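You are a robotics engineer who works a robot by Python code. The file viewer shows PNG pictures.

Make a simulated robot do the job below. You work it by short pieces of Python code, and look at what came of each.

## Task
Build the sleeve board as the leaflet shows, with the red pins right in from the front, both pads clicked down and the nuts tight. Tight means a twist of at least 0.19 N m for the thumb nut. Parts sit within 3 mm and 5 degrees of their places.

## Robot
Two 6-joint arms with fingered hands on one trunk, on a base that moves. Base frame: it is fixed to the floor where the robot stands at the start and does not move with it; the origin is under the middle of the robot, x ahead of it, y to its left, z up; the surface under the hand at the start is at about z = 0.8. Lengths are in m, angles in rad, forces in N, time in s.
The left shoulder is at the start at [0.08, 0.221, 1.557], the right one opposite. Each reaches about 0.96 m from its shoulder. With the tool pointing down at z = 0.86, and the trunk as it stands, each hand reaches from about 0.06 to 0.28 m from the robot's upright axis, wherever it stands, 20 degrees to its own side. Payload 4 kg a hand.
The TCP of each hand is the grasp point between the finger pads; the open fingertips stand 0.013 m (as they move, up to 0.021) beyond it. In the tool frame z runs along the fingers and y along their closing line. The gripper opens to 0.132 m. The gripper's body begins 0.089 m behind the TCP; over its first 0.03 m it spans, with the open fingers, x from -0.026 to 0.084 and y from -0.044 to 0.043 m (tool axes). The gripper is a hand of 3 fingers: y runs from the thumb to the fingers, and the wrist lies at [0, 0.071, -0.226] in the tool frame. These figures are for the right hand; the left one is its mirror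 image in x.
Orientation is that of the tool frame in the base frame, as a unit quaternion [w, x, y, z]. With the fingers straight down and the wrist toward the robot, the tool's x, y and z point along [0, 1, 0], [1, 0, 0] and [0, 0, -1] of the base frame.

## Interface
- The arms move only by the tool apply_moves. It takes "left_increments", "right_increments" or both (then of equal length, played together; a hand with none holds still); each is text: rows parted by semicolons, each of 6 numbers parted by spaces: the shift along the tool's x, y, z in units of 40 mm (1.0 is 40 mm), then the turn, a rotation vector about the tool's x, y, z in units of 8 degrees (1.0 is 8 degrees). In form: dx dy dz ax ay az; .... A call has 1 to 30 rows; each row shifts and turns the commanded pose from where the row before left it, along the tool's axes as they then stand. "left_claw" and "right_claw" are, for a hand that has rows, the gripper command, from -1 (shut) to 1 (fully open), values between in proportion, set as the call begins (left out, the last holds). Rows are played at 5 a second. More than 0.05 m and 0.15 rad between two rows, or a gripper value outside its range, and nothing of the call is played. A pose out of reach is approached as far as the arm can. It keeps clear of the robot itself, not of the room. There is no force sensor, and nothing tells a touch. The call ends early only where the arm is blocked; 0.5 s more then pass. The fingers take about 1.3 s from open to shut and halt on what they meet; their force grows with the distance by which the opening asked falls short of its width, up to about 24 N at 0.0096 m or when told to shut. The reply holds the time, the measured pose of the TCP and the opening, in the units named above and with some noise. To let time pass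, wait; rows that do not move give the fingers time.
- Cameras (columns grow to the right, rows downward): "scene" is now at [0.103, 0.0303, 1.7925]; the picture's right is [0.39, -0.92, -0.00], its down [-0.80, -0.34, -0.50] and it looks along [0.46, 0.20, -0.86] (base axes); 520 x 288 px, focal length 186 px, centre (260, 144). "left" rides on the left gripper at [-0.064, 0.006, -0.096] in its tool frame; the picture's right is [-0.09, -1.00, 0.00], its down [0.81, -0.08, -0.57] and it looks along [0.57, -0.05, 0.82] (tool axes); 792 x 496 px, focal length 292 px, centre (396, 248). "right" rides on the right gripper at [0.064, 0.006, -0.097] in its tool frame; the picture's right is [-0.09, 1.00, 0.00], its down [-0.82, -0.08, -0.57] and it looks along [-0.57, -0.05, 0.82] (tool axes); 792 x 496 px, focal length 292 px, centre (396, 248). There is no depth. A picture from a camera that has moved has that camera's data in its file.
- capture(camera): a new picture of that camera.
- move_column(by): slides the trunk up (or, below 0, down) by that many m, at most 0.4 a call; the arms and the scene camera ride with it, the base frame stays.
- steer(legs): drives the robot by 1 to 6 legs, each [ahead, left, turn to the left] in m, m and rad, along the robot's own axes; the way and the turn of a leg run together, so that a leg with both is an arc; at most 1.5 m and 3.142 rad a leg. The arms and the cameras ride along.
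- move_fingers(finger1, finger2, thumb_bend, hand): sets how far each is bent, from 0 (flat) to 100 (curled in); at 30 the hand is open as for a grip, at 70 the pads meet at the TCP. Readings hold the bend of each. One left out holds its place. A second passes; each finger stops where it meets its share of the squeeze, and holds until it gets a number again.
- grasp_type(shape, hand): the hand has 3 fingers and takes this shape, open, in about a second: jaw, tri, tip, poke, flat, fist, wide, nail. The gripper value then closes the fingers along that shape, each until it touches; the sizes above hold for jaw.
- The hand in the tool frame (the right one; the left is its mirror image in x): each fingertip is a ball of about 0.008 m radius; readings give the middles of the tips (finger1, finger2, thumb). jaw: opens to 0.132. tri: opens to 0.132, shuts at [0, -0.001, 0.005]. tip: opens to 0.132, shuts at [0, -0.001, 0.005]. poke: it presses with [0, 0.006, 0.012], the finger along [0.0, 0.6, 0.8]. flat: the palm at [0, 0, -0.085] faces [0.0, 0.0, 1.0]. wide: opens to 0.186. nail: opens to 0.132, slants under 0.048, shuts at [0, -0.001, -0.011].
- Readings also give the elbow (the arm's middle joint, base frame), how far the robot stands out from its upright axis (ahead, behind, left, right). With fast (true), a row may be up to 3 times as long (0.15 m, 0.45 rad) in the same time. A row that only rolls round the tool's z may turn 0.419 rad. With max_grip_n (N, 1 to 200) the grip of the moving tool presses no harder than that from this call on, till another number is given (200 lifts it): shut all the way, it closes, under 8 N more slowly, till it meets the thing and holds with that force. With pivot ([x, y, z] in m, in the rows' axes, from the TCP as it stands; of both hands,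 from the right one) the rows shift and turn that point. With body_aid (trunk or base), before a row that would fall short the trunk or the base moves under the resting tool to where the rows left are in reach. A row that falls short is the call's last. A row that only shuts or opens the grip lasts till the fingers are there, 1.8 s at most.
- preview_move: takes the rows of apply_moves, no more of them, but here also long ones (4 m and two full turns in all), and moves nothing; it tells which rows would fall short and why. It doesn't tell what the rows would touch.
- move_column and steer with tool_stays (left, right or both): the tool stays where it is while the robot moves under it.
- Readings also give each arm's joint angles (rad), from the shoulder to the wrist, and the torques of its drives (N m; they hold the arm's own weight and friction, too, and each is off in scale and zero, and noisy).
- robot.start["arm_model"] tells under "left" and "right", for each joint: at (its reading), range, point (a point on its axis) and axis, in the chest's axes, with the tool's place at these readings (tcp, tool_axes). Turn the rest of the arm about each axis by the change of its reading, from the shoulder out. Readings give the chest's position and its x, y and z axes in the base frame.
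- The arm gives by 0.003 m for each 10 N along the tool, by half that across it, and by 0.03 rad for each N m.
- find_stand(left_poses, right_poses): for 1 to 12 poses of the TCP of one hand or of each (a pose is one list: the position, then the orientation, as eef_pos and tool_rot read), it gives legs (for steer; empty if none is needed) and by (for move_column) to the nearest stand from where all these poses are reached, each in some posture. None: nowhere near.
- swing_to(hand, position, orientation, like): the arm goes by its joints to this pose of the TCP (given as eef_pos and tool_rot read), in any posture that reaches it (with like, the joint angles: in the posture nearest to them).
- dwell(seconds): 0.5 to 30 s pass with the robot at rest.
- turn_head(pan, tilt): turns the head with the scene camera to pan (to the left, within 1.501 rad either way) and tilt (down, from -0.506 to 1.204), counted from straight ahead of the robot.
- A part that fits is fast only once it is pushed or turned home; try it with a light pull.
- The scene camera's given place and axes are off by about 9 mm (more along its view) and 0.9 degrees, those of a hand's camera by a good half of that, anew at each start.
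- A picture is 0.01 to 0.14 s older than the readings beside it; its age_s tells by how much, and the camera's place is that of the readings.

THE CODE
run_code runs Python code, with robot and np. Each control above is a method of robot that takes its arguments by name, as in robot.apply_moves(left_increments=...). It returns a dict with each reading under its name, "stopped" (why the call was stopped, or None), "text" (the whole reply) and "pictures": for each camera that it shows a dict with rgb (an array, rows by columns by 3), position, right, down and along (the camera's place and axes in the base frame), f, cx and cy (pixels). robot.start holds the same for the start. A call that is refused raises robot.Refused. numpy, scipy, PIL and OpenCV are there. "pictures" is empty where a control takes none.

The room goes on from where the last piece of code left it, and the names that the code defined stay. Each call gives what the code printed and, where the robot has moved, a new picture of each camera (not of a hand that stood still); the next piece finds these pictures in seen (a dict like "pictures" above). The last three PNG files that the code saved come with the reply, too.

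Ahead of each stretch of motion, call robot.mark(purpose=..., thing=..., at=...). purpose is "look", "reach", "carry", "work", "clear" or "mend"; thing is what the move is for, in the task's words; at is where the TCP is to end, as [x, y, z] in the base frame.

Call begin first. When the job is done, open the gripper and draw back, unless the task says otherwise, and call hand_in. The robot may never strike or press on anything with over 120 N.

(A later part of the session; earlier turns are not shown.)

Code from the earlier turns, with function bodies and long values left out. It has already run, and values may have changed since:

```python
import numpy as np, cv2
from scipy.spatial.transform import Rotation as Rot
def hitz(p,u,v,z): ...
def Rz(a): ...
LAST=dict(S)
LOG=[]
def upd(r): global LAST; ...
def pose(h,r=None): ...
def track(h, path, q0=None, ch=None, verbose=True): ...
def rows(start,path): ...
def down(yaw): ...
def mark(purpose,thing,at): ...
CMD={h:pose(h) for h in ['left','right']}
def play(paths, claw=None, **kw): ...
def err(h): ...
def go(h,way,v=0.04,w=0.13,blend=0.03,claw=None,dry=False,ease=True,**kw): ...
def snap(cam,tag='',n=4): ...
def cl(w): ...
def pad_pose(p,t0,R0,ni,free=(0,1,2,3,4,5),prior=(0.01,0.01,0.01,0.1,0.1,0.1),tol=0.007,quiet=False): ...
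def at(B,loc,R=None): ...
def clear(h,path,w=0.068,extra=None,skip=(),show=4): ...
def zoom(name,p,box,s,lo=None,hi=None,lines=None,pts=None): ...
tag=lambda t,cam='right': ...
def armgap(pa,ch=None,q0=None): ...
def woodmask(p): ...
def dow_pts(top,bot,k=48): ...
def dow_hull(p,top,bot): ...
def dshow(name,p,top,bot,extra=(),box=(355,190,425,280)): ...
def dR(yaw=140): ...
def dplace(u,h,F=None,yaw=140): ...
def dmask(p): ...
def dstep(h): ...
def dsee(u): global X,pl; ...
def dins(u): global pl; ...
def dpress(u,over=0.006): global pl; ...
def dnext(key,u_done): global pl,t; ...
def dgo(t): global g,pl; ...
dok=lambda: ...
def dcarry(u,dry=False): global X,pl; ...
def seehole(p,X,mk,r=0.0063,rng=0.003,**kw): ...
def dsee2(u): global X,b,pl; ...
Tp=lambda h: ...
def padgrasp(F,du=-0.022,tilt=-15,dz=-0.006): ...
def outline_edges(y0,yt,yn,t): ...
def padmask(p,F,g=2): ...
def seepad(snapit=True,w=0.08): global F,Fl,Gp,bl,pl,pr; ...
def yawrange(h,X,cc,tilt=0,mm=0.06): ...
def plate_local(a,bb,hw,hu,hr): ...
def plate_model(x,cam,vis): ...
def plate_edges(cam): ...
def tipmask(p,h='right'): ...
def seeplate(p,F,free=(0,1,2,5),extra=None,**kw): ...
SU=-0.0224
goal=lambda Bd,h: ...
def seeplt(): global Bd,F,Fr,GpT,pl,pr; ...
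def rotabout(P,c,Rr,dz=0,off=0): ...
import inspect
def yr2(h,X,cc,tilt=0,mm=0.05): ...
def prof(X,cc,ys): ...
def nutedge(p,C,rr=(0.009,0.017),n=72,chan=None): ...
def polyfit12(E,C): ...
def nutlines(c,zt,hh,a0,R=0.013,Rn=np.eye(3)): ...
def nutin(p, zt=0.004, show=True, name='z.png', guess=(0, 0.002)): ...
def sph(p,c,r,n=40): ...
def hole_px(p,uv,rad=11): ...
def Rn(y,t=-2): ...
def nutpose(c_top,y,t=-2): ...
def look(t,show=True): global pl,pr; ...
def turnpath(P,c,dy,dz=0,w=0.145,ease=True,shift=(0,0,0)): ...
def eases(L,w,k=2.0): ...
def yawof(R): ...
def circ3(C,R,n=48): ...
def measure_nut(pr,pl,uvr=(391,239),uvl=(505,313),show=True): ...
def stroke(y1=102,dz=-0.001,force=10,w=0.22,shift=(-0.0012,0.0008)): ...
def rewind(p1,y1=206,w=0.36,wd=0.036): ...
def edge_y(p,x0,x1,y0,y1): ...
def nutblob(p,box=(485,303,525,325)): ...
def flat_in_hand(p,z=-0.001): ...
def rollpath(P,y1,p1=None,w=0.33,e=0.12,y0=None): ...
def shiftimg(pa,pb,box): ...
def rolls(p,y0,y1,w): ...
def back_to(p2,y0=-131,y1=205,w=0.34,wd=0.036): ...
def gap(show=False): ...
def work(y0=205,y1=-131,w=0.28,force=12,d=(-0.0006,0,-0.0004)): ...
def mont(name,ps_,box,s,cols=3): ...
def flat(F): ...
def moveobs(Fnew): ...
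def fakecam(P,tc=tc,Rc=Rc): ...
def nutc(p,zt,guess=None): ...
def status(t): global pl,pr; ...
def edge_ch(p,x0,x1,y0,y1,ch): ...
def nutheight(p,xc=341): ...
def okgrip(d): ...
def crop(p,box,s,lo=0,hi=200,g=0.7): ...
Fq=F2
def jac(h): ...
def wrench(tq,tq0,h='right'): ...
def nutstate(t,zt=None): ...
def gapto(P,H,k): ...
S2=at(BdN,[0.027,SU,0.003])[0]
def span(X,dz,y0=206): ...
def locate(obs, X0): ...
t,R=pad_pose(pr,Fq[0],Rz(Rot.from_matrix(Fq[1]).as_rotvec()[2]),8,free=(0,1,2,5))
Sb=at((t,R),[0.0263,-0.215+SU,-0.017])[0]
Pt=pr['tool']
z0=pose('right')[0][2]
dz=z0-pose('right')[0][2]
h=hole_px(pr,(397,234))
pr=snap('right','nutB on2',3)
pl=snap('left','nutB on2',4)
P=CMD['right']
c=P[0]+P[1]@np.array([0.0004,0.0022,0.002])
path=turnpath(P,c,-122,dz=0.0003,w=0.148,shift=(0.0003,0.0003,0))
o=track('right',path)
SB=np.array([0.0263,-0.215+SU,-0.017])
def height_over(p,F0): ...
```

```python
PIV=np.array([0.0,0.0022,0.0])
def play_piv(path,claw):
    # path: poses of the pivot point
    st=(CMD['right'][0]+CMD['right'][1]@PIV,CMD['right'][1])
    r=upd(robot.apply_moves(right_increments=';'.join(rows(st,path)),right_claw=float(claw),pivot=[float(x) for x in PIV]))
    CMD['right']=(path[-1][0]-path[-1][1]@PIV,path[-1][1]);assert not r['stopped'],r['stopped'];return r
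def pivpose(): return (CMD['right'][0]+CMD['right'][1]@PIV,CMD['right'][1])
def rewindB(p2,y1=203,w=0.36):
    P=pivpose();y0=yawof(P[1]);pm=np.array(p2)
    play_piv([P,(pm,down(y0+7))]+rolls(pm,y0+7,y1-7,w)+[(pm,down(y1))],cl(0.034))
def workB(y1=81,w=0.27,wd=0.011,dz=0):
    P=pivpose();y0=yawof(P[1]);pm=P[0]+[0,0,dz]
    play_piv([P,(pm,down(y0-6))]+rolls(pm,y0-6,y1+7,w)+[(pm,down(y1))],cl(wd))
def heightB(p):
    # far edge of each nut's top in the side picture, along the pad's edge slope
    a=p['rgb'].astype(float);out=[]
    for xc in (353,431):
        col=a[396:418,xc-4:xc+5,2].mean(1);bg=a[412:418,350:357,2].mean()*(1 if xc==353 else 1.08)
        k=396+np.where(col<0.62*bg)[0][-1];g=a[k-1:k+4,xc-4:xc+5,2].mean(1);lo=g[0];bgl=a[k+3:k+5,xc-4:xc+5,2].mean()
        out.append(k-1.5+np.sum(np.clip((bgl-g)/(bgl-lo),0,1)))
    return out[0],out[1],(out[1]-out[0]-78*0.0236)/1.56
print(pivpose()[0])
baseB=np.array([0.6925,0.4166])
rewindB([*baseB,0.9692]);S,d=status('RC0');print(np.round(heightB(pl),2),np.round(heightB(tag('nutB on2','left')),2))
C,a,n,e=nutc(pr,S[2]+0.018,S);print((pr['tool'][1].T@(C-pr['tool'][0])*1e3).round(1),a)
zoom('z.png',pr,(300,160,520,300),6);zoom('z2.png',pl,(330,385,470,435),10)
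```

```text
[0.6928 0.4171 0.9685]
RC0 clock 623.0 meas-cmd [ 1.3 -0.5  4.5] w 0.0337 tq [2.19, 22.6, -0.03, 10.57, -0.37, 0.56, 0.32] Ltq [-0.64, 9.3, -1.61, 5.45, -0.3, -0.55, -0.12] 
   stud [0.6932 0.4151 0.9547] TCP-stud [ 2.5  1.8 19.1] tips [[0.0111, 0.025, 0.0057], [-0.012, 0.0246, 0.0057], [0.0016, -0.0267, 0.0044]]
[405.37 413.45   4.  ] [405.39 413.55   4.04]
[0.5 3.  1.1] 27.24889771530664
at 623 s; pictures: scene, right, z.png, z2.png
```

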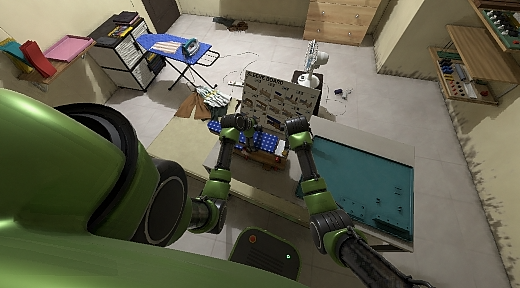

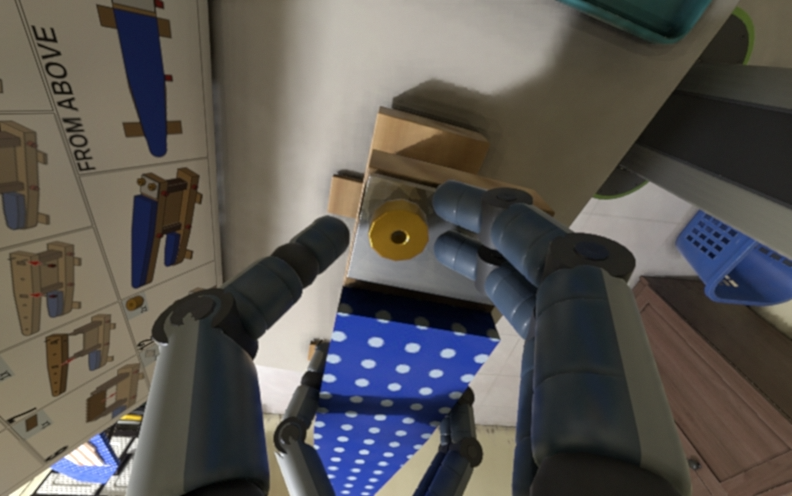

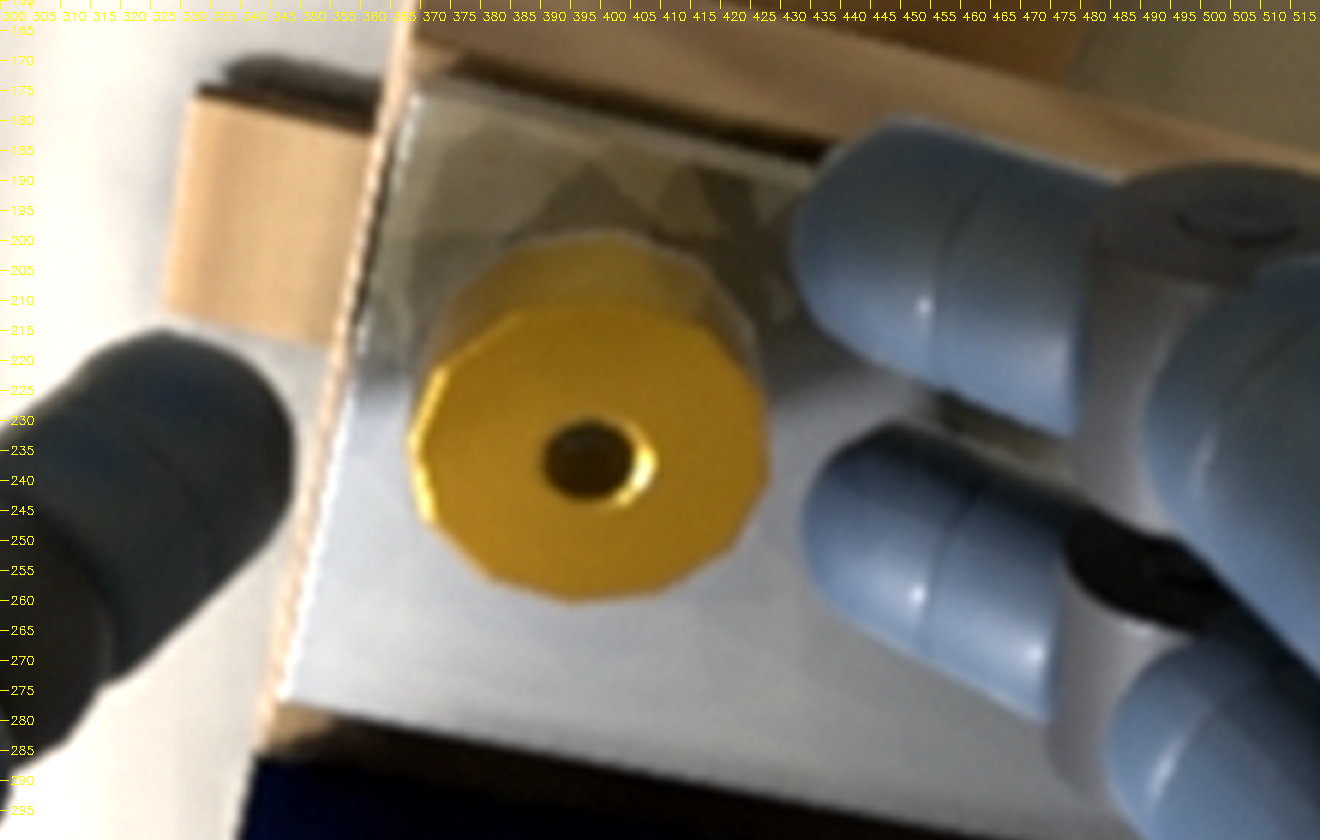

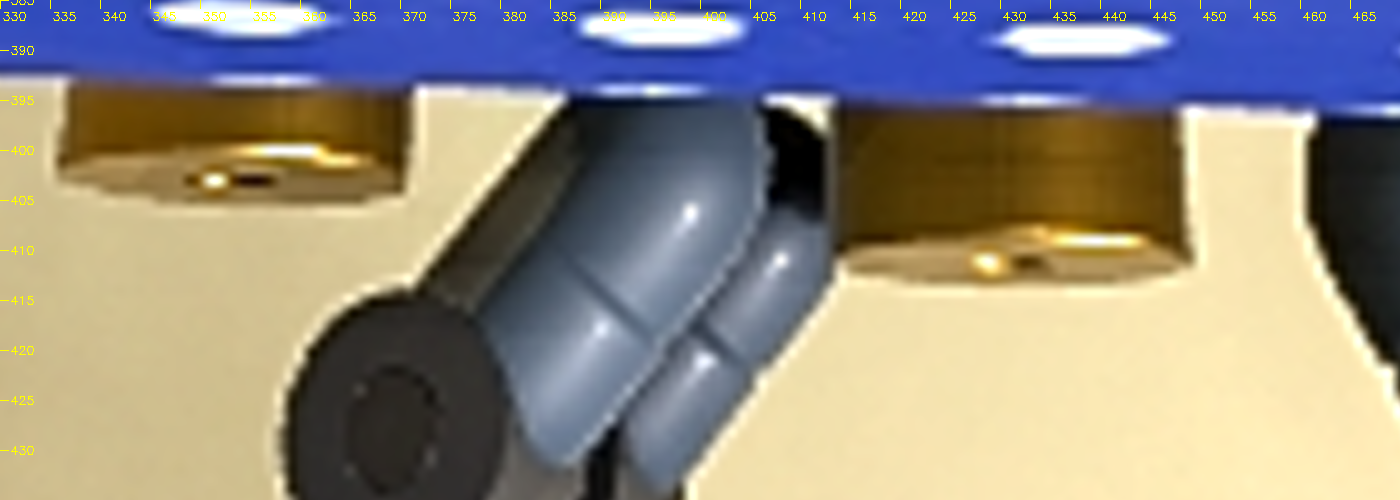

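```python
NS=[1];HB_=[3.9]
def cycle(n,stop=0.9):
    for k in range(n):
        a0=nutc(pr,Fq[0][2]-0.003+HB_[-1]*1e-3,None)[1];y0=yawof(pr['tool'][1])
        workB(dz=-0.0003);S,d=status('C%d'%NS[0]);NS[0]+=1
        C,a,_,_=nutc(pr,S[2]+0.014+HB_[-1]*1e-3,S);y=yawof(pr['tool'][1]);t=(pr['tool'][1].T@(C-pr['tool'][0])*1e3).round(1)
        lag=((a-y)-(a0-y0)+10)%30-10;tw=y-yawof(CMD['right'][1]);print('   lag %.1f twist %.2f nut in tool'%(lag,tw),t)
        if LAST['right_grip_width']<0.013 or abs(t[0])>3 or tw>0.7: print('STOP');return
        z=0.9685-(3.9-HB_[-1]+0.33)*1e-3
        rewindB([*baseB,max(z,0.9662)]);S,d=status('RC');hh=heightB(pl);HB_.append(hh[2])
        C,a,_,_=nutc(pr,S[2]+0.014+hh[2]*1e-3,S);t=(pr['tool'][1].T@(C-pr['tool'][0])*1e3).round(1);print('   HEIGHT %.2f nut in tool'%hh[2],t)
        if abs(t[0])>2.2 or abs(t[1]-2.2)>2.2 or d[2]<15.4 or hh[2]<stop: print('STOP');return
cycle(3)
zoom('z.png',tag('C%d'%(NS[0]-1)),(300,160,480,300),6);zoom('z2.png',pl,(330,385,470,435),10)
```

```text
C1 clock 626.8 meas-cmd [ 0.7 -1.2  2.5] w 0.0212 tq [2.91, 33.07, 0.19, 10.72, -1.33, 0.12, 0.53] Ltq [-0.45, 8.94, -1.54, 5.47, -0.27, -0.7, -0.22] 
   stud [0.6934 0.4156 0.9543] TCP-stud [-0.5 -2.3 17.3] tips [[0.012, 0.0137, 0.004], [-0.0117, 0.0148, 0.004], [-0.0002, -0.0151, 0.0014]]
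   lag -2.9 twist 0.01 nut in tool [-0.2  3.  -0.6]
RC clock 630.6 meas-cmd [ 1.2 -1.2  3.9] w 0.0335 tq [2.35, 21.87, -0.21, 11.06, -0.22, 0.57, 0.23] Ltq [-0.64, 9.1, -1.47, 5.49, -0.2, -0.51, -0.11] 
   stud [0.693  0.4157 0.9541] TCP-stud [ 2.9  0.5 18.2] tips [[0.0116, 0.0251, 0.0052], [-0.0114, 0.0247, 0.005], [0.0004, -0.0263, 0.0044]]
   HEIGHT 3.83 nut in tool [-0.7  2.8  0.4]
C2 clock 634.0 meas-cmd [ 0.4 -0.2  3.6] w 0.0181 tq [3.79, 31.69, 0.0, 9.79, -1.59, 0.48, 0.78] Ltq [-0.61, 8.56, -1.51, 5.47, -0.33, -0.86, -0.26] 
   stud [0.6954 0.4163 0.9546] TCP-stud [-2.9 -2.1 17. ] tips [[0.0122, 0.012, 0.0039], [-0.0126, 0.0171, 0.0043], [-0.0004, -0.014, 0.0022]]
   lag 7.3 twist 0.01 nut in tool [-2.9  3.7 -0.8]
RC clock 637.2 meas-cmd [ 1.2 -1.2  4.3] w 0.0344 tq [2.28, 22.58, 0.1, 10.74, -0.18, 0.68, 0.23] Ltq [-0.95, 8.95, -1.58, 5.97, -0.18, -0.46, -0.1] 
   stud [0.6939 0.4159 0.9543] TCP-stud [ 1.6  0.3 17.9] tips [[0.0118, 0.0251, 0.0049], [-0.0119, 0.025, 0.0047], [-0.0002, -0.0256, 0.0043]]
   HEIGHT 3.45 nut in tool [-0.3  1.6  0.4]
C3 clock 640.4 meas-cmd [-0.3 -1.   3.1] w 0.0192 tq [3.1, 32.91, 0.08, 9.9, -1.53, -0.11, 0.57] Ltq [-0.34, 9.22, -1.47, 5.63, -0.33, -0.41, -0.18] 
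   stud [0.693  0.4155 0.9543] TCP-stud [-0.7 -2.6 16.7] tips [[0.0115, 0.0156, 0.0042], [-0.0118, 0.0157, 0.0052], [-0.0001, -0.015, 0.0023]]
   lag 7.5 twist -0.18 nut in tool [-0.2  3.5 -0.8]
RC clock 643.7 meas-cmd [ 1.7 -0.9  3.9] w 0.0341 tq [2.19, 22.9, -0.13, 10.44, -0.22, 0.62, 0.25] Ltq [-0.71, 9.39, -1.58, 5.95, -0.23, -0.38, -0.1] 
   stud [0.6941 0.4151 0.9547] TCP-stud [ 2.3  1.2 17.2] tips [[0.0121, 0.0249, 0.0048], [-0.0122, 0.0245, 0.0048], [0.0004, -0.0256, 0.0046]]
   HEIGHT 3.31 nut in tool [ 0.2  2.5 -0.1]
at 644 s; pictures: scene, z.png, z2.png
```

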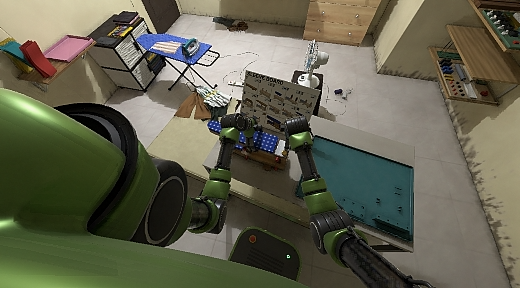

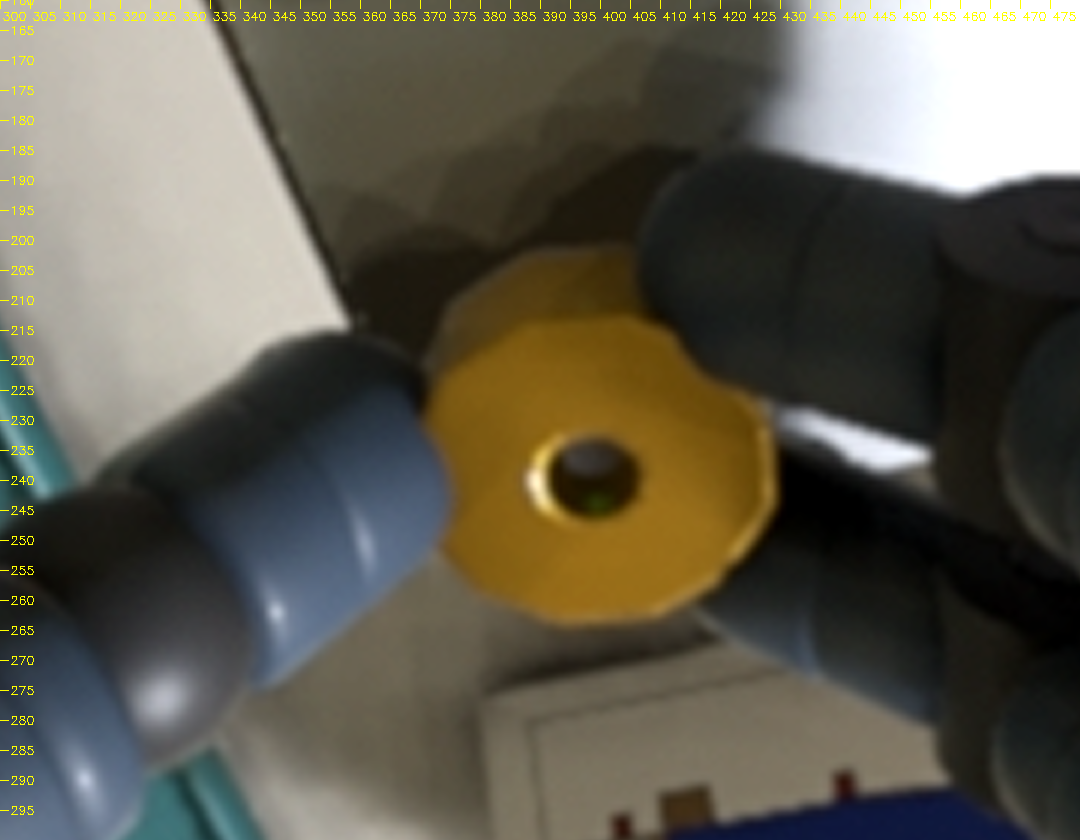

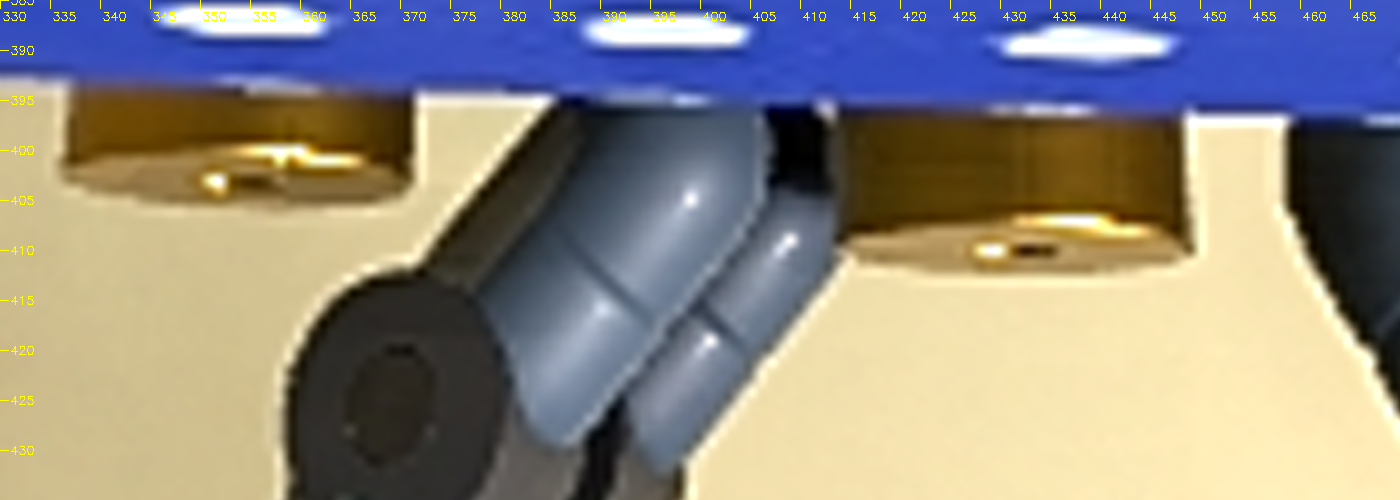

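```python
def workB(y1=81,w=0.27,wd=0.011,dz=0):
    P=pivpose();y0=yawof(P[1]);pm=P[0]+[0,0.0005,dz];pe=pm+[0.0002,0.0005,0]
    play_piv([P,(pm,down(y0-6))]+rolls(pm,y0-6,y1+7,w)+[(pe,down(y1))],cl(wd))
def cycle(n,stop=0.9):
    for k in range(n):
        a0=nutc(pr,Fq[0][2]-0.003+HB_[-1]*1e-3,None)[1];y0=yawof(pr['tool'][1])
        workB(dz=0);S,d=status('C%d'%NS[0]);NS[0]+=1
        C,a,_,_=nutc(pr,S[2]+0.014+HB_[-1]*1e-3,S);y=yawof(pr['tool'][1]);t=(pr['tool'][1].T@(C-pr['tool'][0])*1e3).round(1)
        lag=((a-y)-(a0-y0)+10)%30-10;tw=y-yawof(CMD['right'][1]);print('   lag %.1f twist %.2f nut in tool'%(lag,tw),t)
        if LAST['right_grip_width']<0.013 or abs(t[0])>3.5 or tw>0.7: print('STOP');return
        z=0.9670+0.0003*(HB_[-1]-0.3)
        rewindB([*baseB,z]);S,d=status('RC');hh=heightB(pl);HB_.append(hh[2])
        C,a,_,_=nutc(pr,S[2]+0.014+hh[2]*1e-3,S);t=(pr['tool'][1].T@(C-pr['tool'][0])*1e3).round(1);print('   HEIGHT %.2f nut in tool'%hh[2],t)
        if abs(t[0])>2.2 or abs(t[1]-2.2)>2.2 or d[2]<15.6 or hh[2]<stop: print('STOP');return
cycle(4)
zoom('z.png',tag('C%d'%(NS[0]-1)),(300,160,480,300),6);zoom('z2.png',pl,(330,385,470,435),10)
```

```text
C4 clock 647.1 meas-cmd [ 0.2 -2.4  3.3] w 0.0174 tq [3.35, 33.38, -0.15, 10.13, -1.27, 0.0, 0.46] Ltq [-0.58, 9.45, -1.54, 5.48, -0.14, -0.39, -0.18] 
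   stud [0.6934 0.4151 0.9545] TCP-stud [-0.6 -2.4 16.2] tips [[0.0125, 0.0151, 0.0048], [-0.0111, 0.0154, 0.0049], [-0.0002, -0.0141, 0.0032]]
   lag -3.6 twist -0.06 nut in tool [ 0.1  3.3 -1.1]
RC clock 650.3 meas-cmd [ 0.4 -1.   3.6] w 0.0338 tq [2.11, 23.02, -0.3, 10.61, -0.23, 0.71, 0.32] Ltq [-0.83, 9.71, -1.56, 5.79, -0.11, -0.4, -0.04] 
   stud [0.6929 0.4153 0.954 ] TCP-stud [ 2.1  0.7 17.4] tips [[0.0117, 0.0253, 0.0046], [-0.012, 0.0246, 0.0048], [0.0, -0.0263, 0.0039]]
   HEIGHT 2.92 nut in tool [0.  2.2 0.5]
C5 clock 653.9 meas-cmd [-0.6 -0.8  1.7] w 0.0202 tq [1.95, 33.77, 0.23, 10.58, -0.44, 0.28, 0.42] Ltq [-0.97, 8.83, -1.47, 5.97, 0.01, -0.41, -0.06] 
   stud [0.6928 0.4165 0.9539] TCP-stud [-0.8 -2.5 15.9] tips [[0.0121, 0.0145, 0.0037], [-0.0114, 0.017, 0.005], [-0.0003, -0.0152, 0.0029]]
   lag -9.0 twist 0.09 nut in tool [-0.   3.4 -1.1]
RC clock 657.0 meas-cmd [ 1.  -2.   3.8] w 0.0336 tq [2.26, 21.87, 0.07, 11.18, -0.19, 0.71, 0.21] Ltq [-0.99, 9.09, -1.54, 5.81, -0.07, -0.32, -0.05] 
   stud [0.6934 0.4146 0.9543] TCP-stud [ 1.9  0.8 17.4] tips [[0.0124, 0.0251, 0.0049], [-0.0119, 0.025, 0.0047], [-0.0004, -0.0262, 0.0042]]
   HEIGHT 2.63 nut in tool [0.1 2.  0.8]
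C6 clock 660.2 meas-cmd [ 1.2 -0.8  1.5] w 0.0187 tq [3.23, 32.38, 0.08, 9.99, -1.25, 0.16, 0.59] Ltq [-0.74, 8.56, -1.49, 6.01, -0.22, -0.54, -0.15] 
   stud [0.695  0.416  0.9535] TCP-stud [-1.2 -2.  16. ] tips [[0.0122, 0.014, 0.0044], [-0.012, 0.0173, 0.0053], [-0.0001, -0.0154, 0.003]]
   lag 3.8 twist 0.20 nut in tool [-0.8  3.  -0.7]
RC clock 663.3 meas-cmd [1.2 0.3 2.8] w 0.0338 tq [2.35, 21.58, 0.02, 11.17, -0.22, 0.69, 0.27] Ltq [-0.86, 9.15, -1.68, 5.95, -0.15, -0.32, -0.06] 
   stud [0.6935 0.416  0.9535] TCP-stud [ 2.2  1.4 17.3] tips [[0.0121, 0.0248, 0.0058], [-0.0113, 0.0251, 0.0052], [0.0006, -0.0257, 0.0045]]
   HEIGHT 2.55 nut in tool [0.7 2.6 0.7]
C7 clock 666.9 meas-cmd [ 0.6 -2.1  3. ] w 0.018 tq [2.43, 33.64, -0.23, 10.38, -0.75, 0.21, 0.49] Ltq [-0.72, 8.82, -1.56, 5.8, 0.03, -0.48, -0.11] 
   stud [0.6939 0.4154 0.9546] TCP-stud [-0.6 -2.  16.3] tips [[0.0127, 0.0137, 0.0047], [-0.0125, 0.0149, 0.0039], [0.0001, -0.0149, 0.003]]
   lag -1.5 twist 0.12 nut in tool [ 0.4  2.9 -0.2]
RC clock 670.0 meas-cmd [ 0.3 -1.7  3.1] w 0.0337 tq [2.38, 21.87, -0.17, 11.24, -0.18, 0.71, 0.26] Ltq [-0.92, 9.18, -1.53, 6.11, -0.03, -0.31, -0.03] 
   stud [0.6925 0.4145 0.9541] TCP-stud [ 2.6  1.2 16.8] tips [[0.0117, 0.0265, 0.005], [-0.0119, 0.0248, 0.0057], [0.0003, -0.0261, 0.0036]]
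   HEIGHT 2.05 nut in tool [0.2 2.9 0.7]
at 670 s; pictures: scene, z.png, z2.png
```

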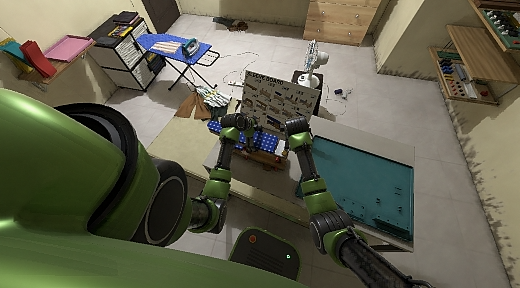

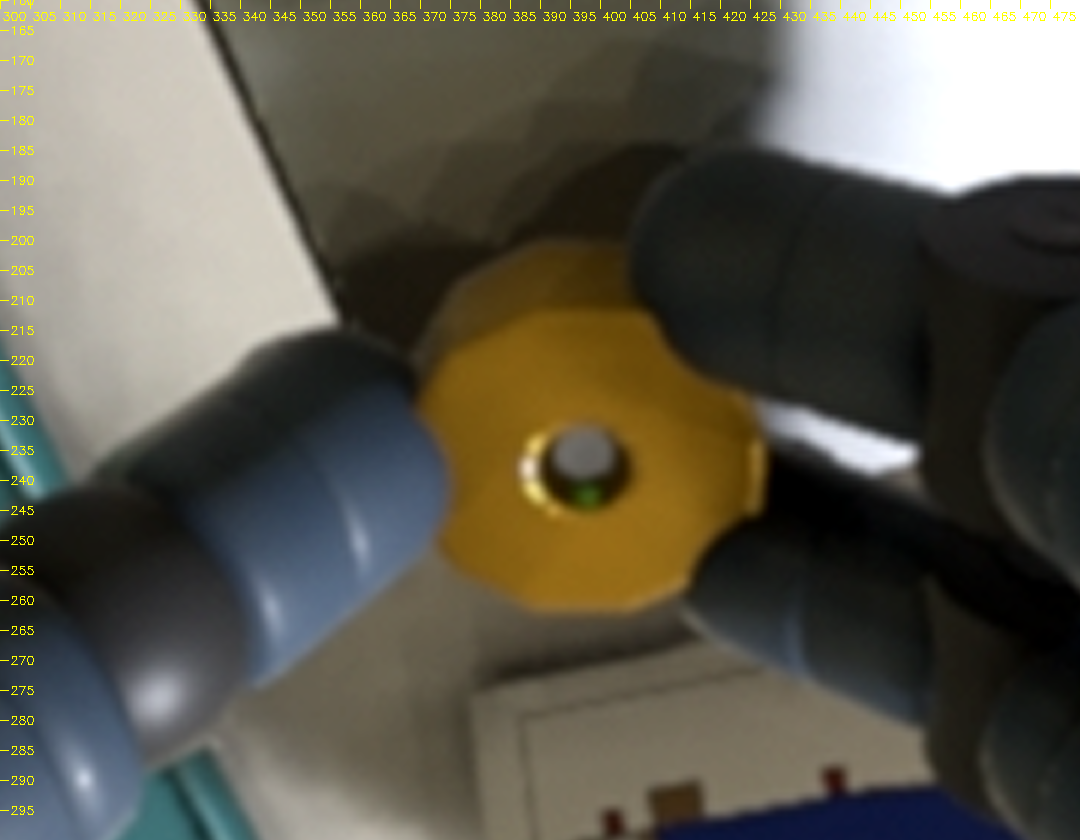

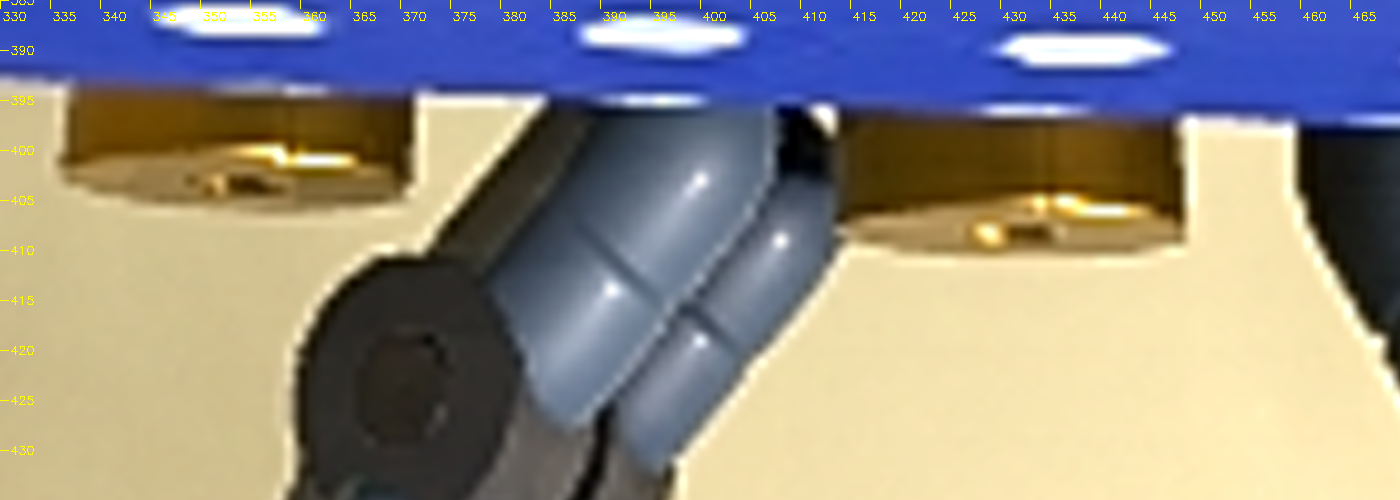

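```python
src=inspect.getsource(cycle).replace("z=0.9670+0.0003*(HB_[-1]-0.3)","z=0.9675");exec(src)
cycle(4,stop=0.8)
zoom('z.png',tag('C%d'%(NS[0]-1)),(300,160,480,300),6);zoom('z2.png',pl,(330,385,470,435),10)
```

```text
C8 clock 673.5 meas-cmd [ 1.7 -2.   2.5] w 0.0157 tq [2.86, 33.85, 0.1, 10.3, -1.07, 0.08, 0.41] Ltq [-0.76, 8.95, -1.51, 5.87, -0.01, -0.55, -0.15] 
   stud [0.6946 0.4152 0.954 ] TCP-stud [-0.7 -2.4 16.1] tips [[0.0122, 0.0142, 0.005], [-0.0126, 0.0158, 0.0055], [0.0001, -0.0157, 0.0036]]
   lag -8.1 twist -0.16 nut in tool [ 0.1  3.3 -0. ]
RC clock 676.6 meas-cmd [ 2.5 -0.2  4.5] w 0.0341 tq [2.38, 21.64, 0.08, 11.24, -0.19, 0.73, 0.25] Ltq [-0.95, 9.19, -1.56, 6.09, -0.07, -0.33, -0.06] 
   stud [0.6943 0.4155 0.9551] TCP-stud [ 2.6  1.6 17. ] tips [[0.0116, 0.0247, 0.0049], [-0.0118, 0.0247, 0.0058], [0.0002, -0.0258, 0.0041]]
   HEIGHT 1.96 nut in tool [0.8 3.1 1. ]
C9 clock 680.2 meas-cmd [ 3.5 -1.2  3.7] w 0.019 tq [2.97, 33.8, 0.13, 10.53, -1.06, 0.26, 0.6] Ltq [-0.87, 8.74, -1.51, 5.95, -0.04, -0.59, -0.13] 
   stud [0.6963 0.4157 0.9549] TCP-stud [-1.  -1.9 16.2] tips [[0.0122, 0.0146, 0.0043], [-0.0123, 0.0163, 0.0055], [0.0005, -0.0155, 0.0037]]
   lag 3.9 twist 0.02 nut in tool [-0.1  2.9  0.2]
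RC clock 683.4 meas-cmd [ 2.5 -0.9  4.5] w 0.0328 tq [2.21, 21.6, -0.08, 11.17, -0.21, 0.72, 0.27] Ltq [-0.9, 9.34, -1.59, 6.2, -0.1, -0.33, -0.04] 
   stud [0.6942 0.4148 0.9552] TCP-stud [ 2.8  1.4 16.6] tips [[0.0119, 0.0248, 0.0051], [-0.0115, 0.0255, 0.0052], [-0.0002, -0.0259, 0.0037]]
   HEIGHT 1.33 nut in tool [0.2 3.2 1.3]
C10 clock 686.7 meas-cmd [ 1.2 -1.   3.1] w 0.0167 tq [2.09, 33.75, 0.03, 10.56, -0.63, 0.36, 0.5] Ltq [-1.05, 8.75, -1.52, 6.21, 0.04, -0.59, -0.12] 
   stud [0.6947 0.4164 0.9544] TCP-stud [-1.1 -2.4 16.2] tips [[0.0115, 0.0137, 0.0051], [-0.0121, 0.0153, 0.005], [-0.0004, -0.0149, 0.0028]]
   lag -3.1 twist 0.07 nut in tool [-0.3  3.3  0.9]
RC clock 690.1 meas-cmd [ 1.4 -1.1  3.1] w 0.0358 tq [1.57, 22.88, -0.01, 10.81, -0.35, 0.67, 0.34] Ltq [-0.89, 9.77, -1.49, 6.13, 0.01, -0.43, -0.02] 
   stud [0.6936 0.4154 0.9537] TCP-stud [ 2.5  0.6 16.9] tips [[0.0118, 0.0241, 0.0048], [-0.012, 0.0246, 0.0047], [0.0003, -0.0256, 0.0045]]
   HEIGHT 1.10 nut in tool [-0.2  2.5  1.8]
C11 clock 693.2 meas-cmd [ 0.4 -2.6  2.4] w 0.0194 tq [2.39, 33.96, 0.08, 10.61, -0.8, 0.25, 0.49] Ltq [-0.98, 8.9, -1.46, 5.97, 0.16, -0.57, -0.11] 
   stud [0.694  0.4151 0.9543] TCP-stud [-0.9 -2.3 15.6] tips [[0.0118, 0.0143, 0.0043], [-0.0122, 0.0149, 0.0044], [-0.0005, -0.0153, 0.0022]]
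   lag -7.6 twist -0.00 nut in tool [-0.1  3.1  0.5]
RC clock 696.4 meas-cmd [ 2.  -1.2  4.9] w 0.0343 tq [2.4, 21.73, 0.0, 11.09, -0.19, 0.74, 0.22] Ltq [-0.94, 9.56, -1.56, 6.15, -0.01, -0.3, -0.01] 
   stud [0.6939 0.4148 0.9554] TCP-stud [ 2.5  1.1 16.8] tips [[0.0123, 0.0245, 0.0041], [-0.0117, 0.0254, 0.0056], [0.0003, -0.0266, 0.0045]]
   HEIGHT 0.35 nut in tool [-0.2  2.8  2.4]
STOP
at 696 s; pictures: scene, z.png, z2.png
```

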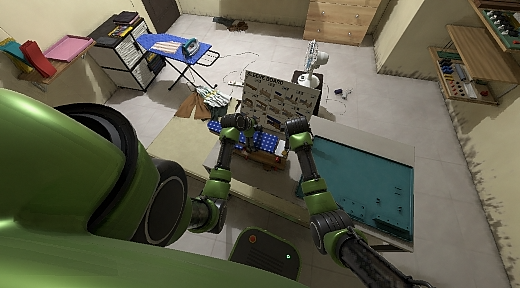

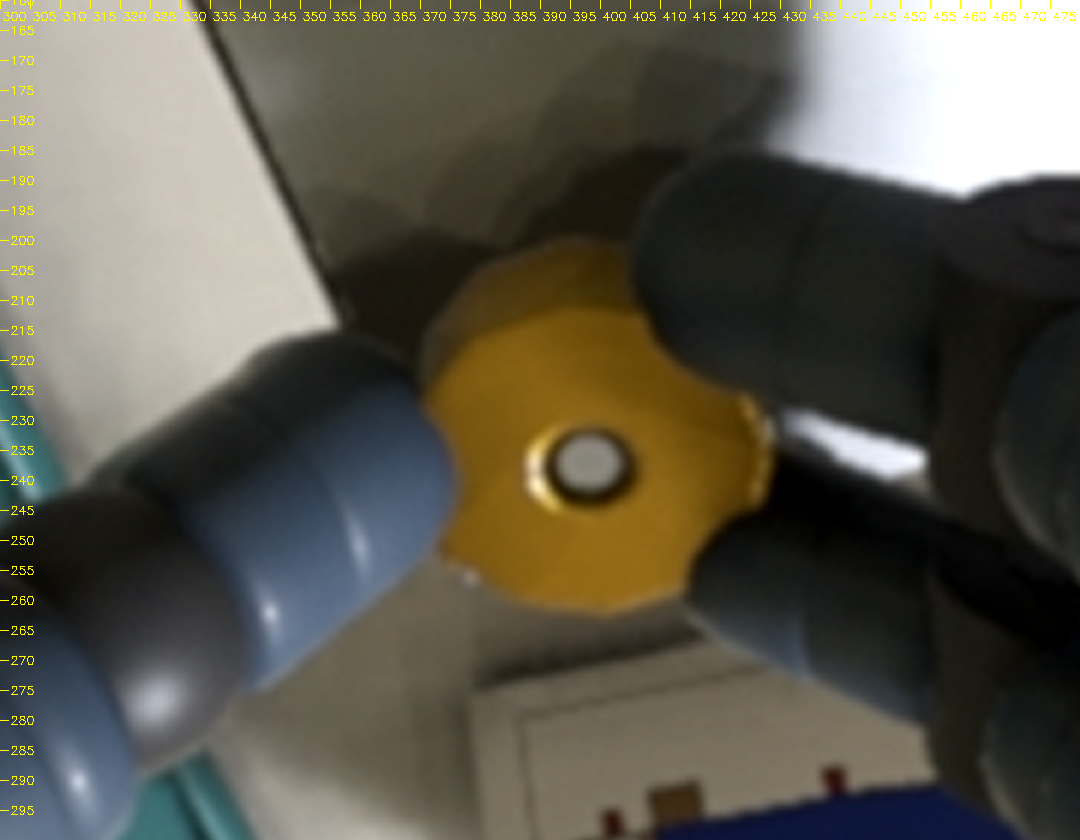

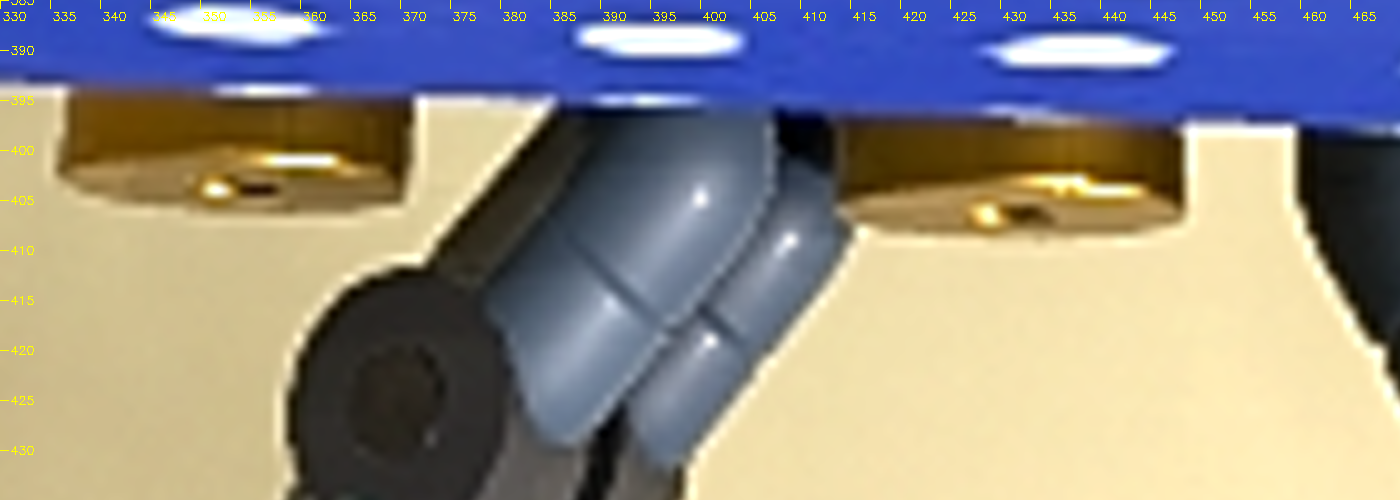

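```python
def inhand_now(t):
    S,d=status(t);C,a,n,e=nutc(pr,S[2]+0.0143,S);y=yawof(pr['tool'][1]);tw=(y-yawof(CMD['right'][1])+180)%360-180
    tt=(pr['tool'][1].T@(C-pr['tool'][0])*1e3).round(1);print('   yaw %.0f flat %.1f in hand %.1f twist %.2f J7 %.2f'%(y,a,(a-y+15)%30-15,tw,LAST['right_joint torques'][6]),tt,'res %.2f'%e)
    return (a-y+15)%30-15,tw,LAST['right_joint torques'][6],tt
def creep(tagn):
    P=pivpose();y=yawof(P[1]);pm=P[0]+[-0.0003,0,-0.0003]
    play_piv([P,(pm,P[1])],cl(0.006));a0,_,_,_=inhand_now(tagn+'g')
    while y>105:
        pm=pm+[0,0.0002,0];play_piv([(pm,down(y-7)),(pm,down(y-22)),(pm,down(y-30))],cl(0.006));y-=30
        a,tw,j7,tt=inhand_now(tagn);lag=(a-a0+8)%30-8;a0=a;print('   step lag %.1f'%lag)
        if (tw>0.55 and j7>0.6) or j7>0.8 or lag>9 or abs(tt[0])>3: return True
    return False
seated=creep('D0');print(seated)
zoom('z.png',pr,(300,160,480,300),6)
```

```text
D0g clock 697.9 meas-cmd [ 1.4 -3.   2.9] w 0.0181 tq [0.24, 22.72, -0.12, 10.87, 0.83, 0.63, 0.61] Ltq [-1.37, 10.65, -1.56, 5.88, 0.34, -0.23, 0.15] 
   stud [0.6919 0.4157 0.9533] TCP-stud [ 3.7 -1.3 16.9] tips [[0.0123, 0.0135, 0.0041], [-0.0118, 0.0166, 0.0048], [0.0001, -0.0156, 0.0031]]
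   yaw 203 flat 7.0 in hand 13.9 twist 0.14 J7 0.61 [-2.4  2.9  2.6] res 0.06
D0 clock 699.2 meas-cmd [ 1.4 -3.1  2.1] w 0.0178 tq [0.28, 26.84, -0.01, 11.26, 0.45, 1.21, 0.98] Ltq [-2.08, 10.16, -1.52, 6.2, 0.67, -0.55, 0.22] 
   stud [0.6937 0.4154 0.9545] TCP-stud [ 2.1 -2.2 15.1] tips [[0.0128, 0.0125, 0.0033], [-0.0118, 0.0166, 0.0048], [0.0001, -0.0154, 0.0014]]
   yaw 173 flat 11.3 in hand -12.0 twist 0.35 J7 0.98 [-2.1  3.   0.8] res 0.16
   step lag 4.1
True
at 699 s; pictures: scene, right, z.png
```

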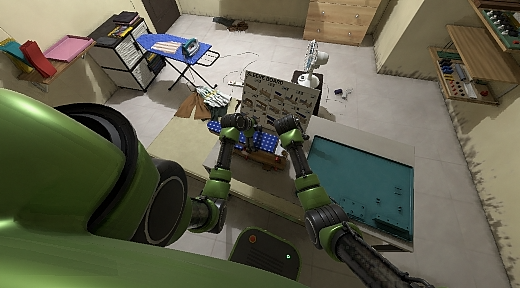

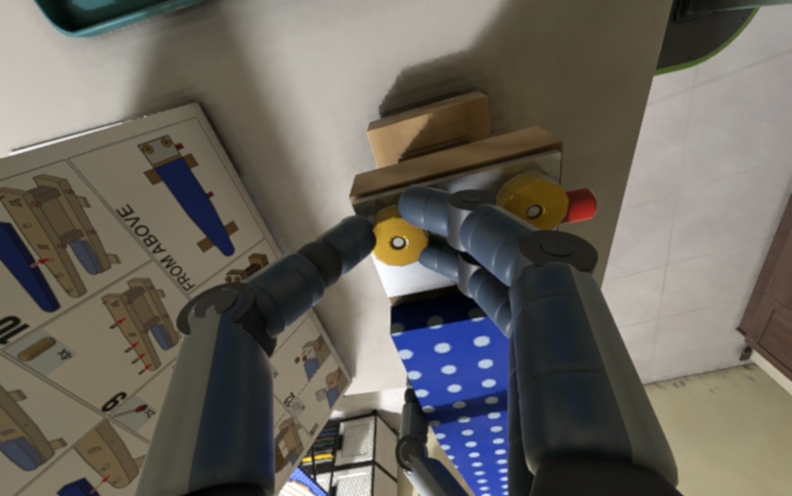

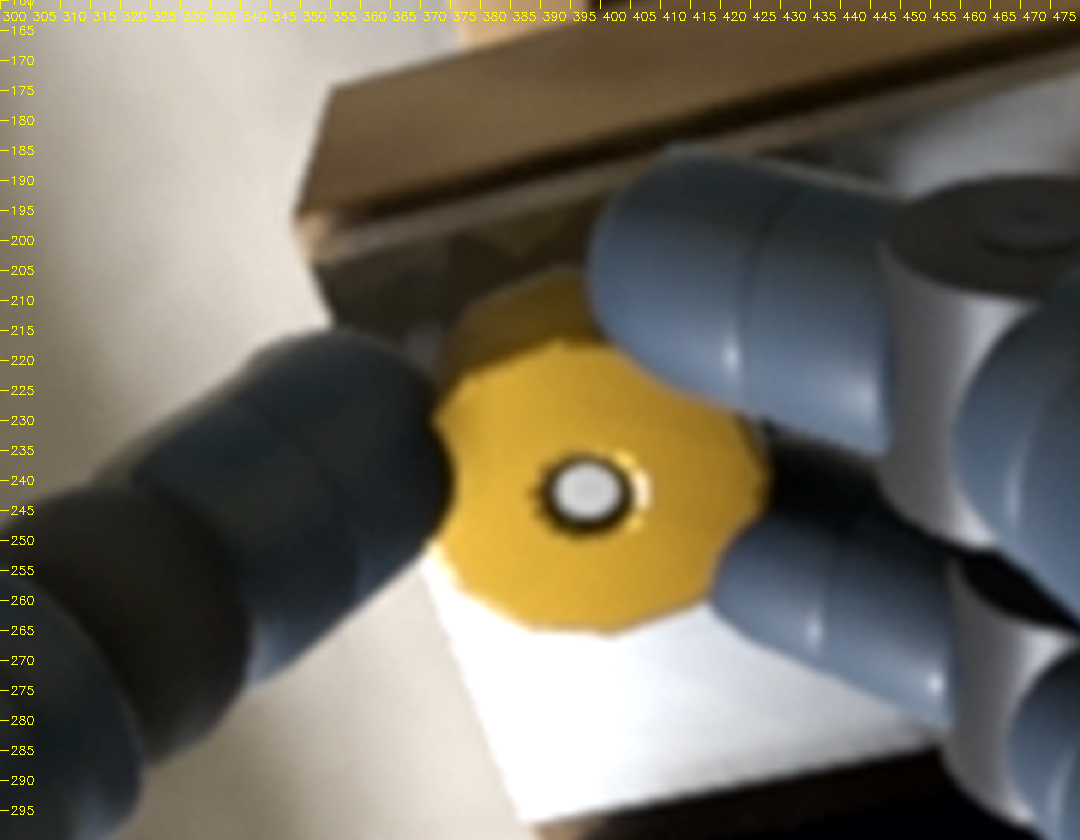

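```python
# gravity model of the wrist drives from readings with the hand free
def jac_at(r,h='right'):
    global LAST
    keep=LAST;LAST=dict(keep);LAST.update({k:r[k] for k in (h+'_joint angles','chest position','chest axes')})
    try: J,tcp=jac(h)
    finally: LAST=keep
    return J
free=[r for r in LOG if 'right_joint torques' in r and 'chest axes' in r and r['right_grip_width']>0.024 and r['clock']>465 and pose('right',r)[0][2]>0.85]
def feats(r):
    J=jac_at(r);R=pose('right',r)[1];g=np.array([0,0,9.81]);return J[:,:3]@g,np.array([J[:,3:]@np.cross(R[:,i],g) for i in range(3)]).T
A=[];b=[]
for r in free:
    f0,f1=feats(r)
    for j,k in ((3,4),(4,5),(5,6)):
        z=np.zeros(3);z[j-3]=1;A.append(np.r_[f0[j],f1[j],z]);b.append(r['right_joint torques'][k])
A=np.array(A);b=np.array(b);gm=np.linalg.lstsq(A,b,rcond=None)[0];print(len(free),gm.round(3),(A@gm-b).reshape(-1,3).std(0).round(3))
def wrist_load(r=None):
    r=r or LAST;f0,f1=feats(r);t=np.array(r['right_joint torques'])
    g=np.array([np.r_[f0[j],f1[j],np.eye(3)[j-3]]@gm for j in(3,4,5)]);d=np.r_[t[0]-2.0,t[4:]-g];J=jac_at(r)[[0,3,4,5]];sg=np.array([0.45,0.1,0.1,0.05]);pri=np.array([8,8,4,0.06,0.06,1.0])
    M=np.vstack([J/sg[:,None],np.diag(1/pri)]);x=np.linalg.lstsq(M,np.r_[d/sg,np.zeros(6)],rcond=None)[0];sd=np.sqrt(np.diag(np.linalg.inv(M.T@M)))
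    return x[:3].round(1),round(-x[5],2),round(sd[5],2)
for r in LOG:
    if 'right_joint torques' in r and r['clock']>485 and r['right_grip_width']<0.024 and r['right_grip_width']>0.01 and pose('right',r)[0][2]>0.96 and pose('right',r)[0][2]<0.975: print(r['clock'],round(yawof(pose('right',r)[1])),wrist_load(r))
```

```text
39 [-2.125 -0.004 -0.22   0.473 -0.171  0.048  0.246] [0.11  0.088 0.039]
485.3 204 (array([-0.9, -2.1,  1.3]), np.float64(0.07), np.float64(0.07))
488.6 102 (array([ 2.3,  0.4, -4.4]), np.float64(0.06), np.float64(0.07))
495.0 102 (array([ 1.3,  0.8, -3.5]), np.float64(0.0), np.float64(0.07))
499.6 206 (array([-0. , -0.2,  0.8]), np.float64(0.09), np.float64(0.07))
501.0 161 (array([ 0.5, -0. ,  0.6]), np.float64(0.06), np.float64(0.07))
502.7 102 (array([-1.4,  1.6, -4.9]), np.float64(-0.1), np.float64(0.07))
513.5 95 (array([ 0.6,  1.8, -4.5]), np.float64(0.01), np.float64(0.07))
515.7 345 (array([ 2.2, -0.2,  0.9]), np.float64(0.21), np.float64(0.07))
518.2 229 (array([-1.1, -2.3,  0.4]), np.float64(0.03), np.float64(0.08))
529.8 229 (array([-0.6, -1.4, -1.7]), np.float64(0.14), np.float64(0.08))
574.5 229 (array([-0.6,  1.2, -0. ]), np.float64(0.21), np.float64(0.08))
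593.1 274 (array([ 1.4, -3.9, -2.7]), np.float64(0.14), np.float64(0.07))
594.1 260 (array([-0.1, -2.1, -6. ]), np.float64(0.63), np.float64(0.07))
616.1 202 (array([-0.9,  0.9, -1.4]), np.float64(-0.03), np.float64(0.07))
619.8 80 (array([ 2.2,  2. , -5.2]), np.float64(0.1), np.float64(0.07))
626.8 81 (array([ 3.5, -0.1,  2.1]), np.float64(-0.07), np.float64(0.07))
634.0 81 (array([ 5.5, -0.2,  1.3]), np.float64(0.01), np.float64(0.07))
640.4 81 (array([ 3.3, -0.8,  3.9]), np.float64(-0.02), np.float64(0.07))
647.1 81 (array([ 2.9, -1. , -0. ]), np.float64(-0.09), np.float64(0.07))
653.9 81 (array([ 1.9,  1.9, -2.6]), np.float64(0.03), np.float64(0.07))
660.2 81 (array([ 3.6, -0.2,  0.4]), np.float64(0.01), np.float64(0.07))
666.9 81 (array([ 2.5,  1.1, -1.2]), np.float64(0.04), np.float64(0.07))
673.5 81 (array([ 2.6, -0.2, -0.4]), np.float64(-0.11), np.float64(0.07))
680.2 81 (array([ 3.5,  0.5, -0.3]), np.float64(0.05), np.float64(0.07))
686.7 81 (array([ 2.7,  1.9, -1.2]), np.float64(0.04), np.float64(0.07))
693.2 81 (array([ 2.7,  1.1, -0.8]), np.float64(0.01), np.float64(0.07))
697.9 203 (array([-2.3,  3.4, -1.9]), np.float64(-0.04), np.float64(0.07))
699.2 173 (array([ 1.1,  5.5, -3.4]), np.float64(0.25), np.float64(0.07))
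at 699 s; pictures: none, as the robot has not moved
```

```python
P=pivpose();y=yawof(P[1]);pm=P[0]+[0,-0.0008,0.0003]
play_piv([(pm,down(y-6)),(pm,down(y-12))],cl(0.006));inhand_now('D1');print(wrist_load())
zoom('z.png',pr,(300,160,480,300),6)
```

```text
D1 clock 700.2 meas-cmd [ 1.2 -2.7  3. ] w 0.0178 tq [0.54, 27.78, -0.07, 11.95, -0.37, 1.1, 0.96] Ltq [-1.85, 9.31, -1.49, 6.08, 0.55, -0.57, 0.11] 
   stud [0.6946 0.4165 0.9542] TCP-stud [ 1.1 -4.1 16.1] tips [[0.0117, 0.0116, 0.004], [-0.0118, 0.0166, 0.0048], [0.0001, -0.0154, 0.0014]]
   yaw 161 flat 2.8 in hand -8.5 twist 0.29 J7 0.96 [-3.3  3.   1.8] res 0.22
(array([1.3, 4.3, 2.3]), np.float64(0.38), np.float64(0.07))
at 700 s; pictures: scene, right, z.png
```

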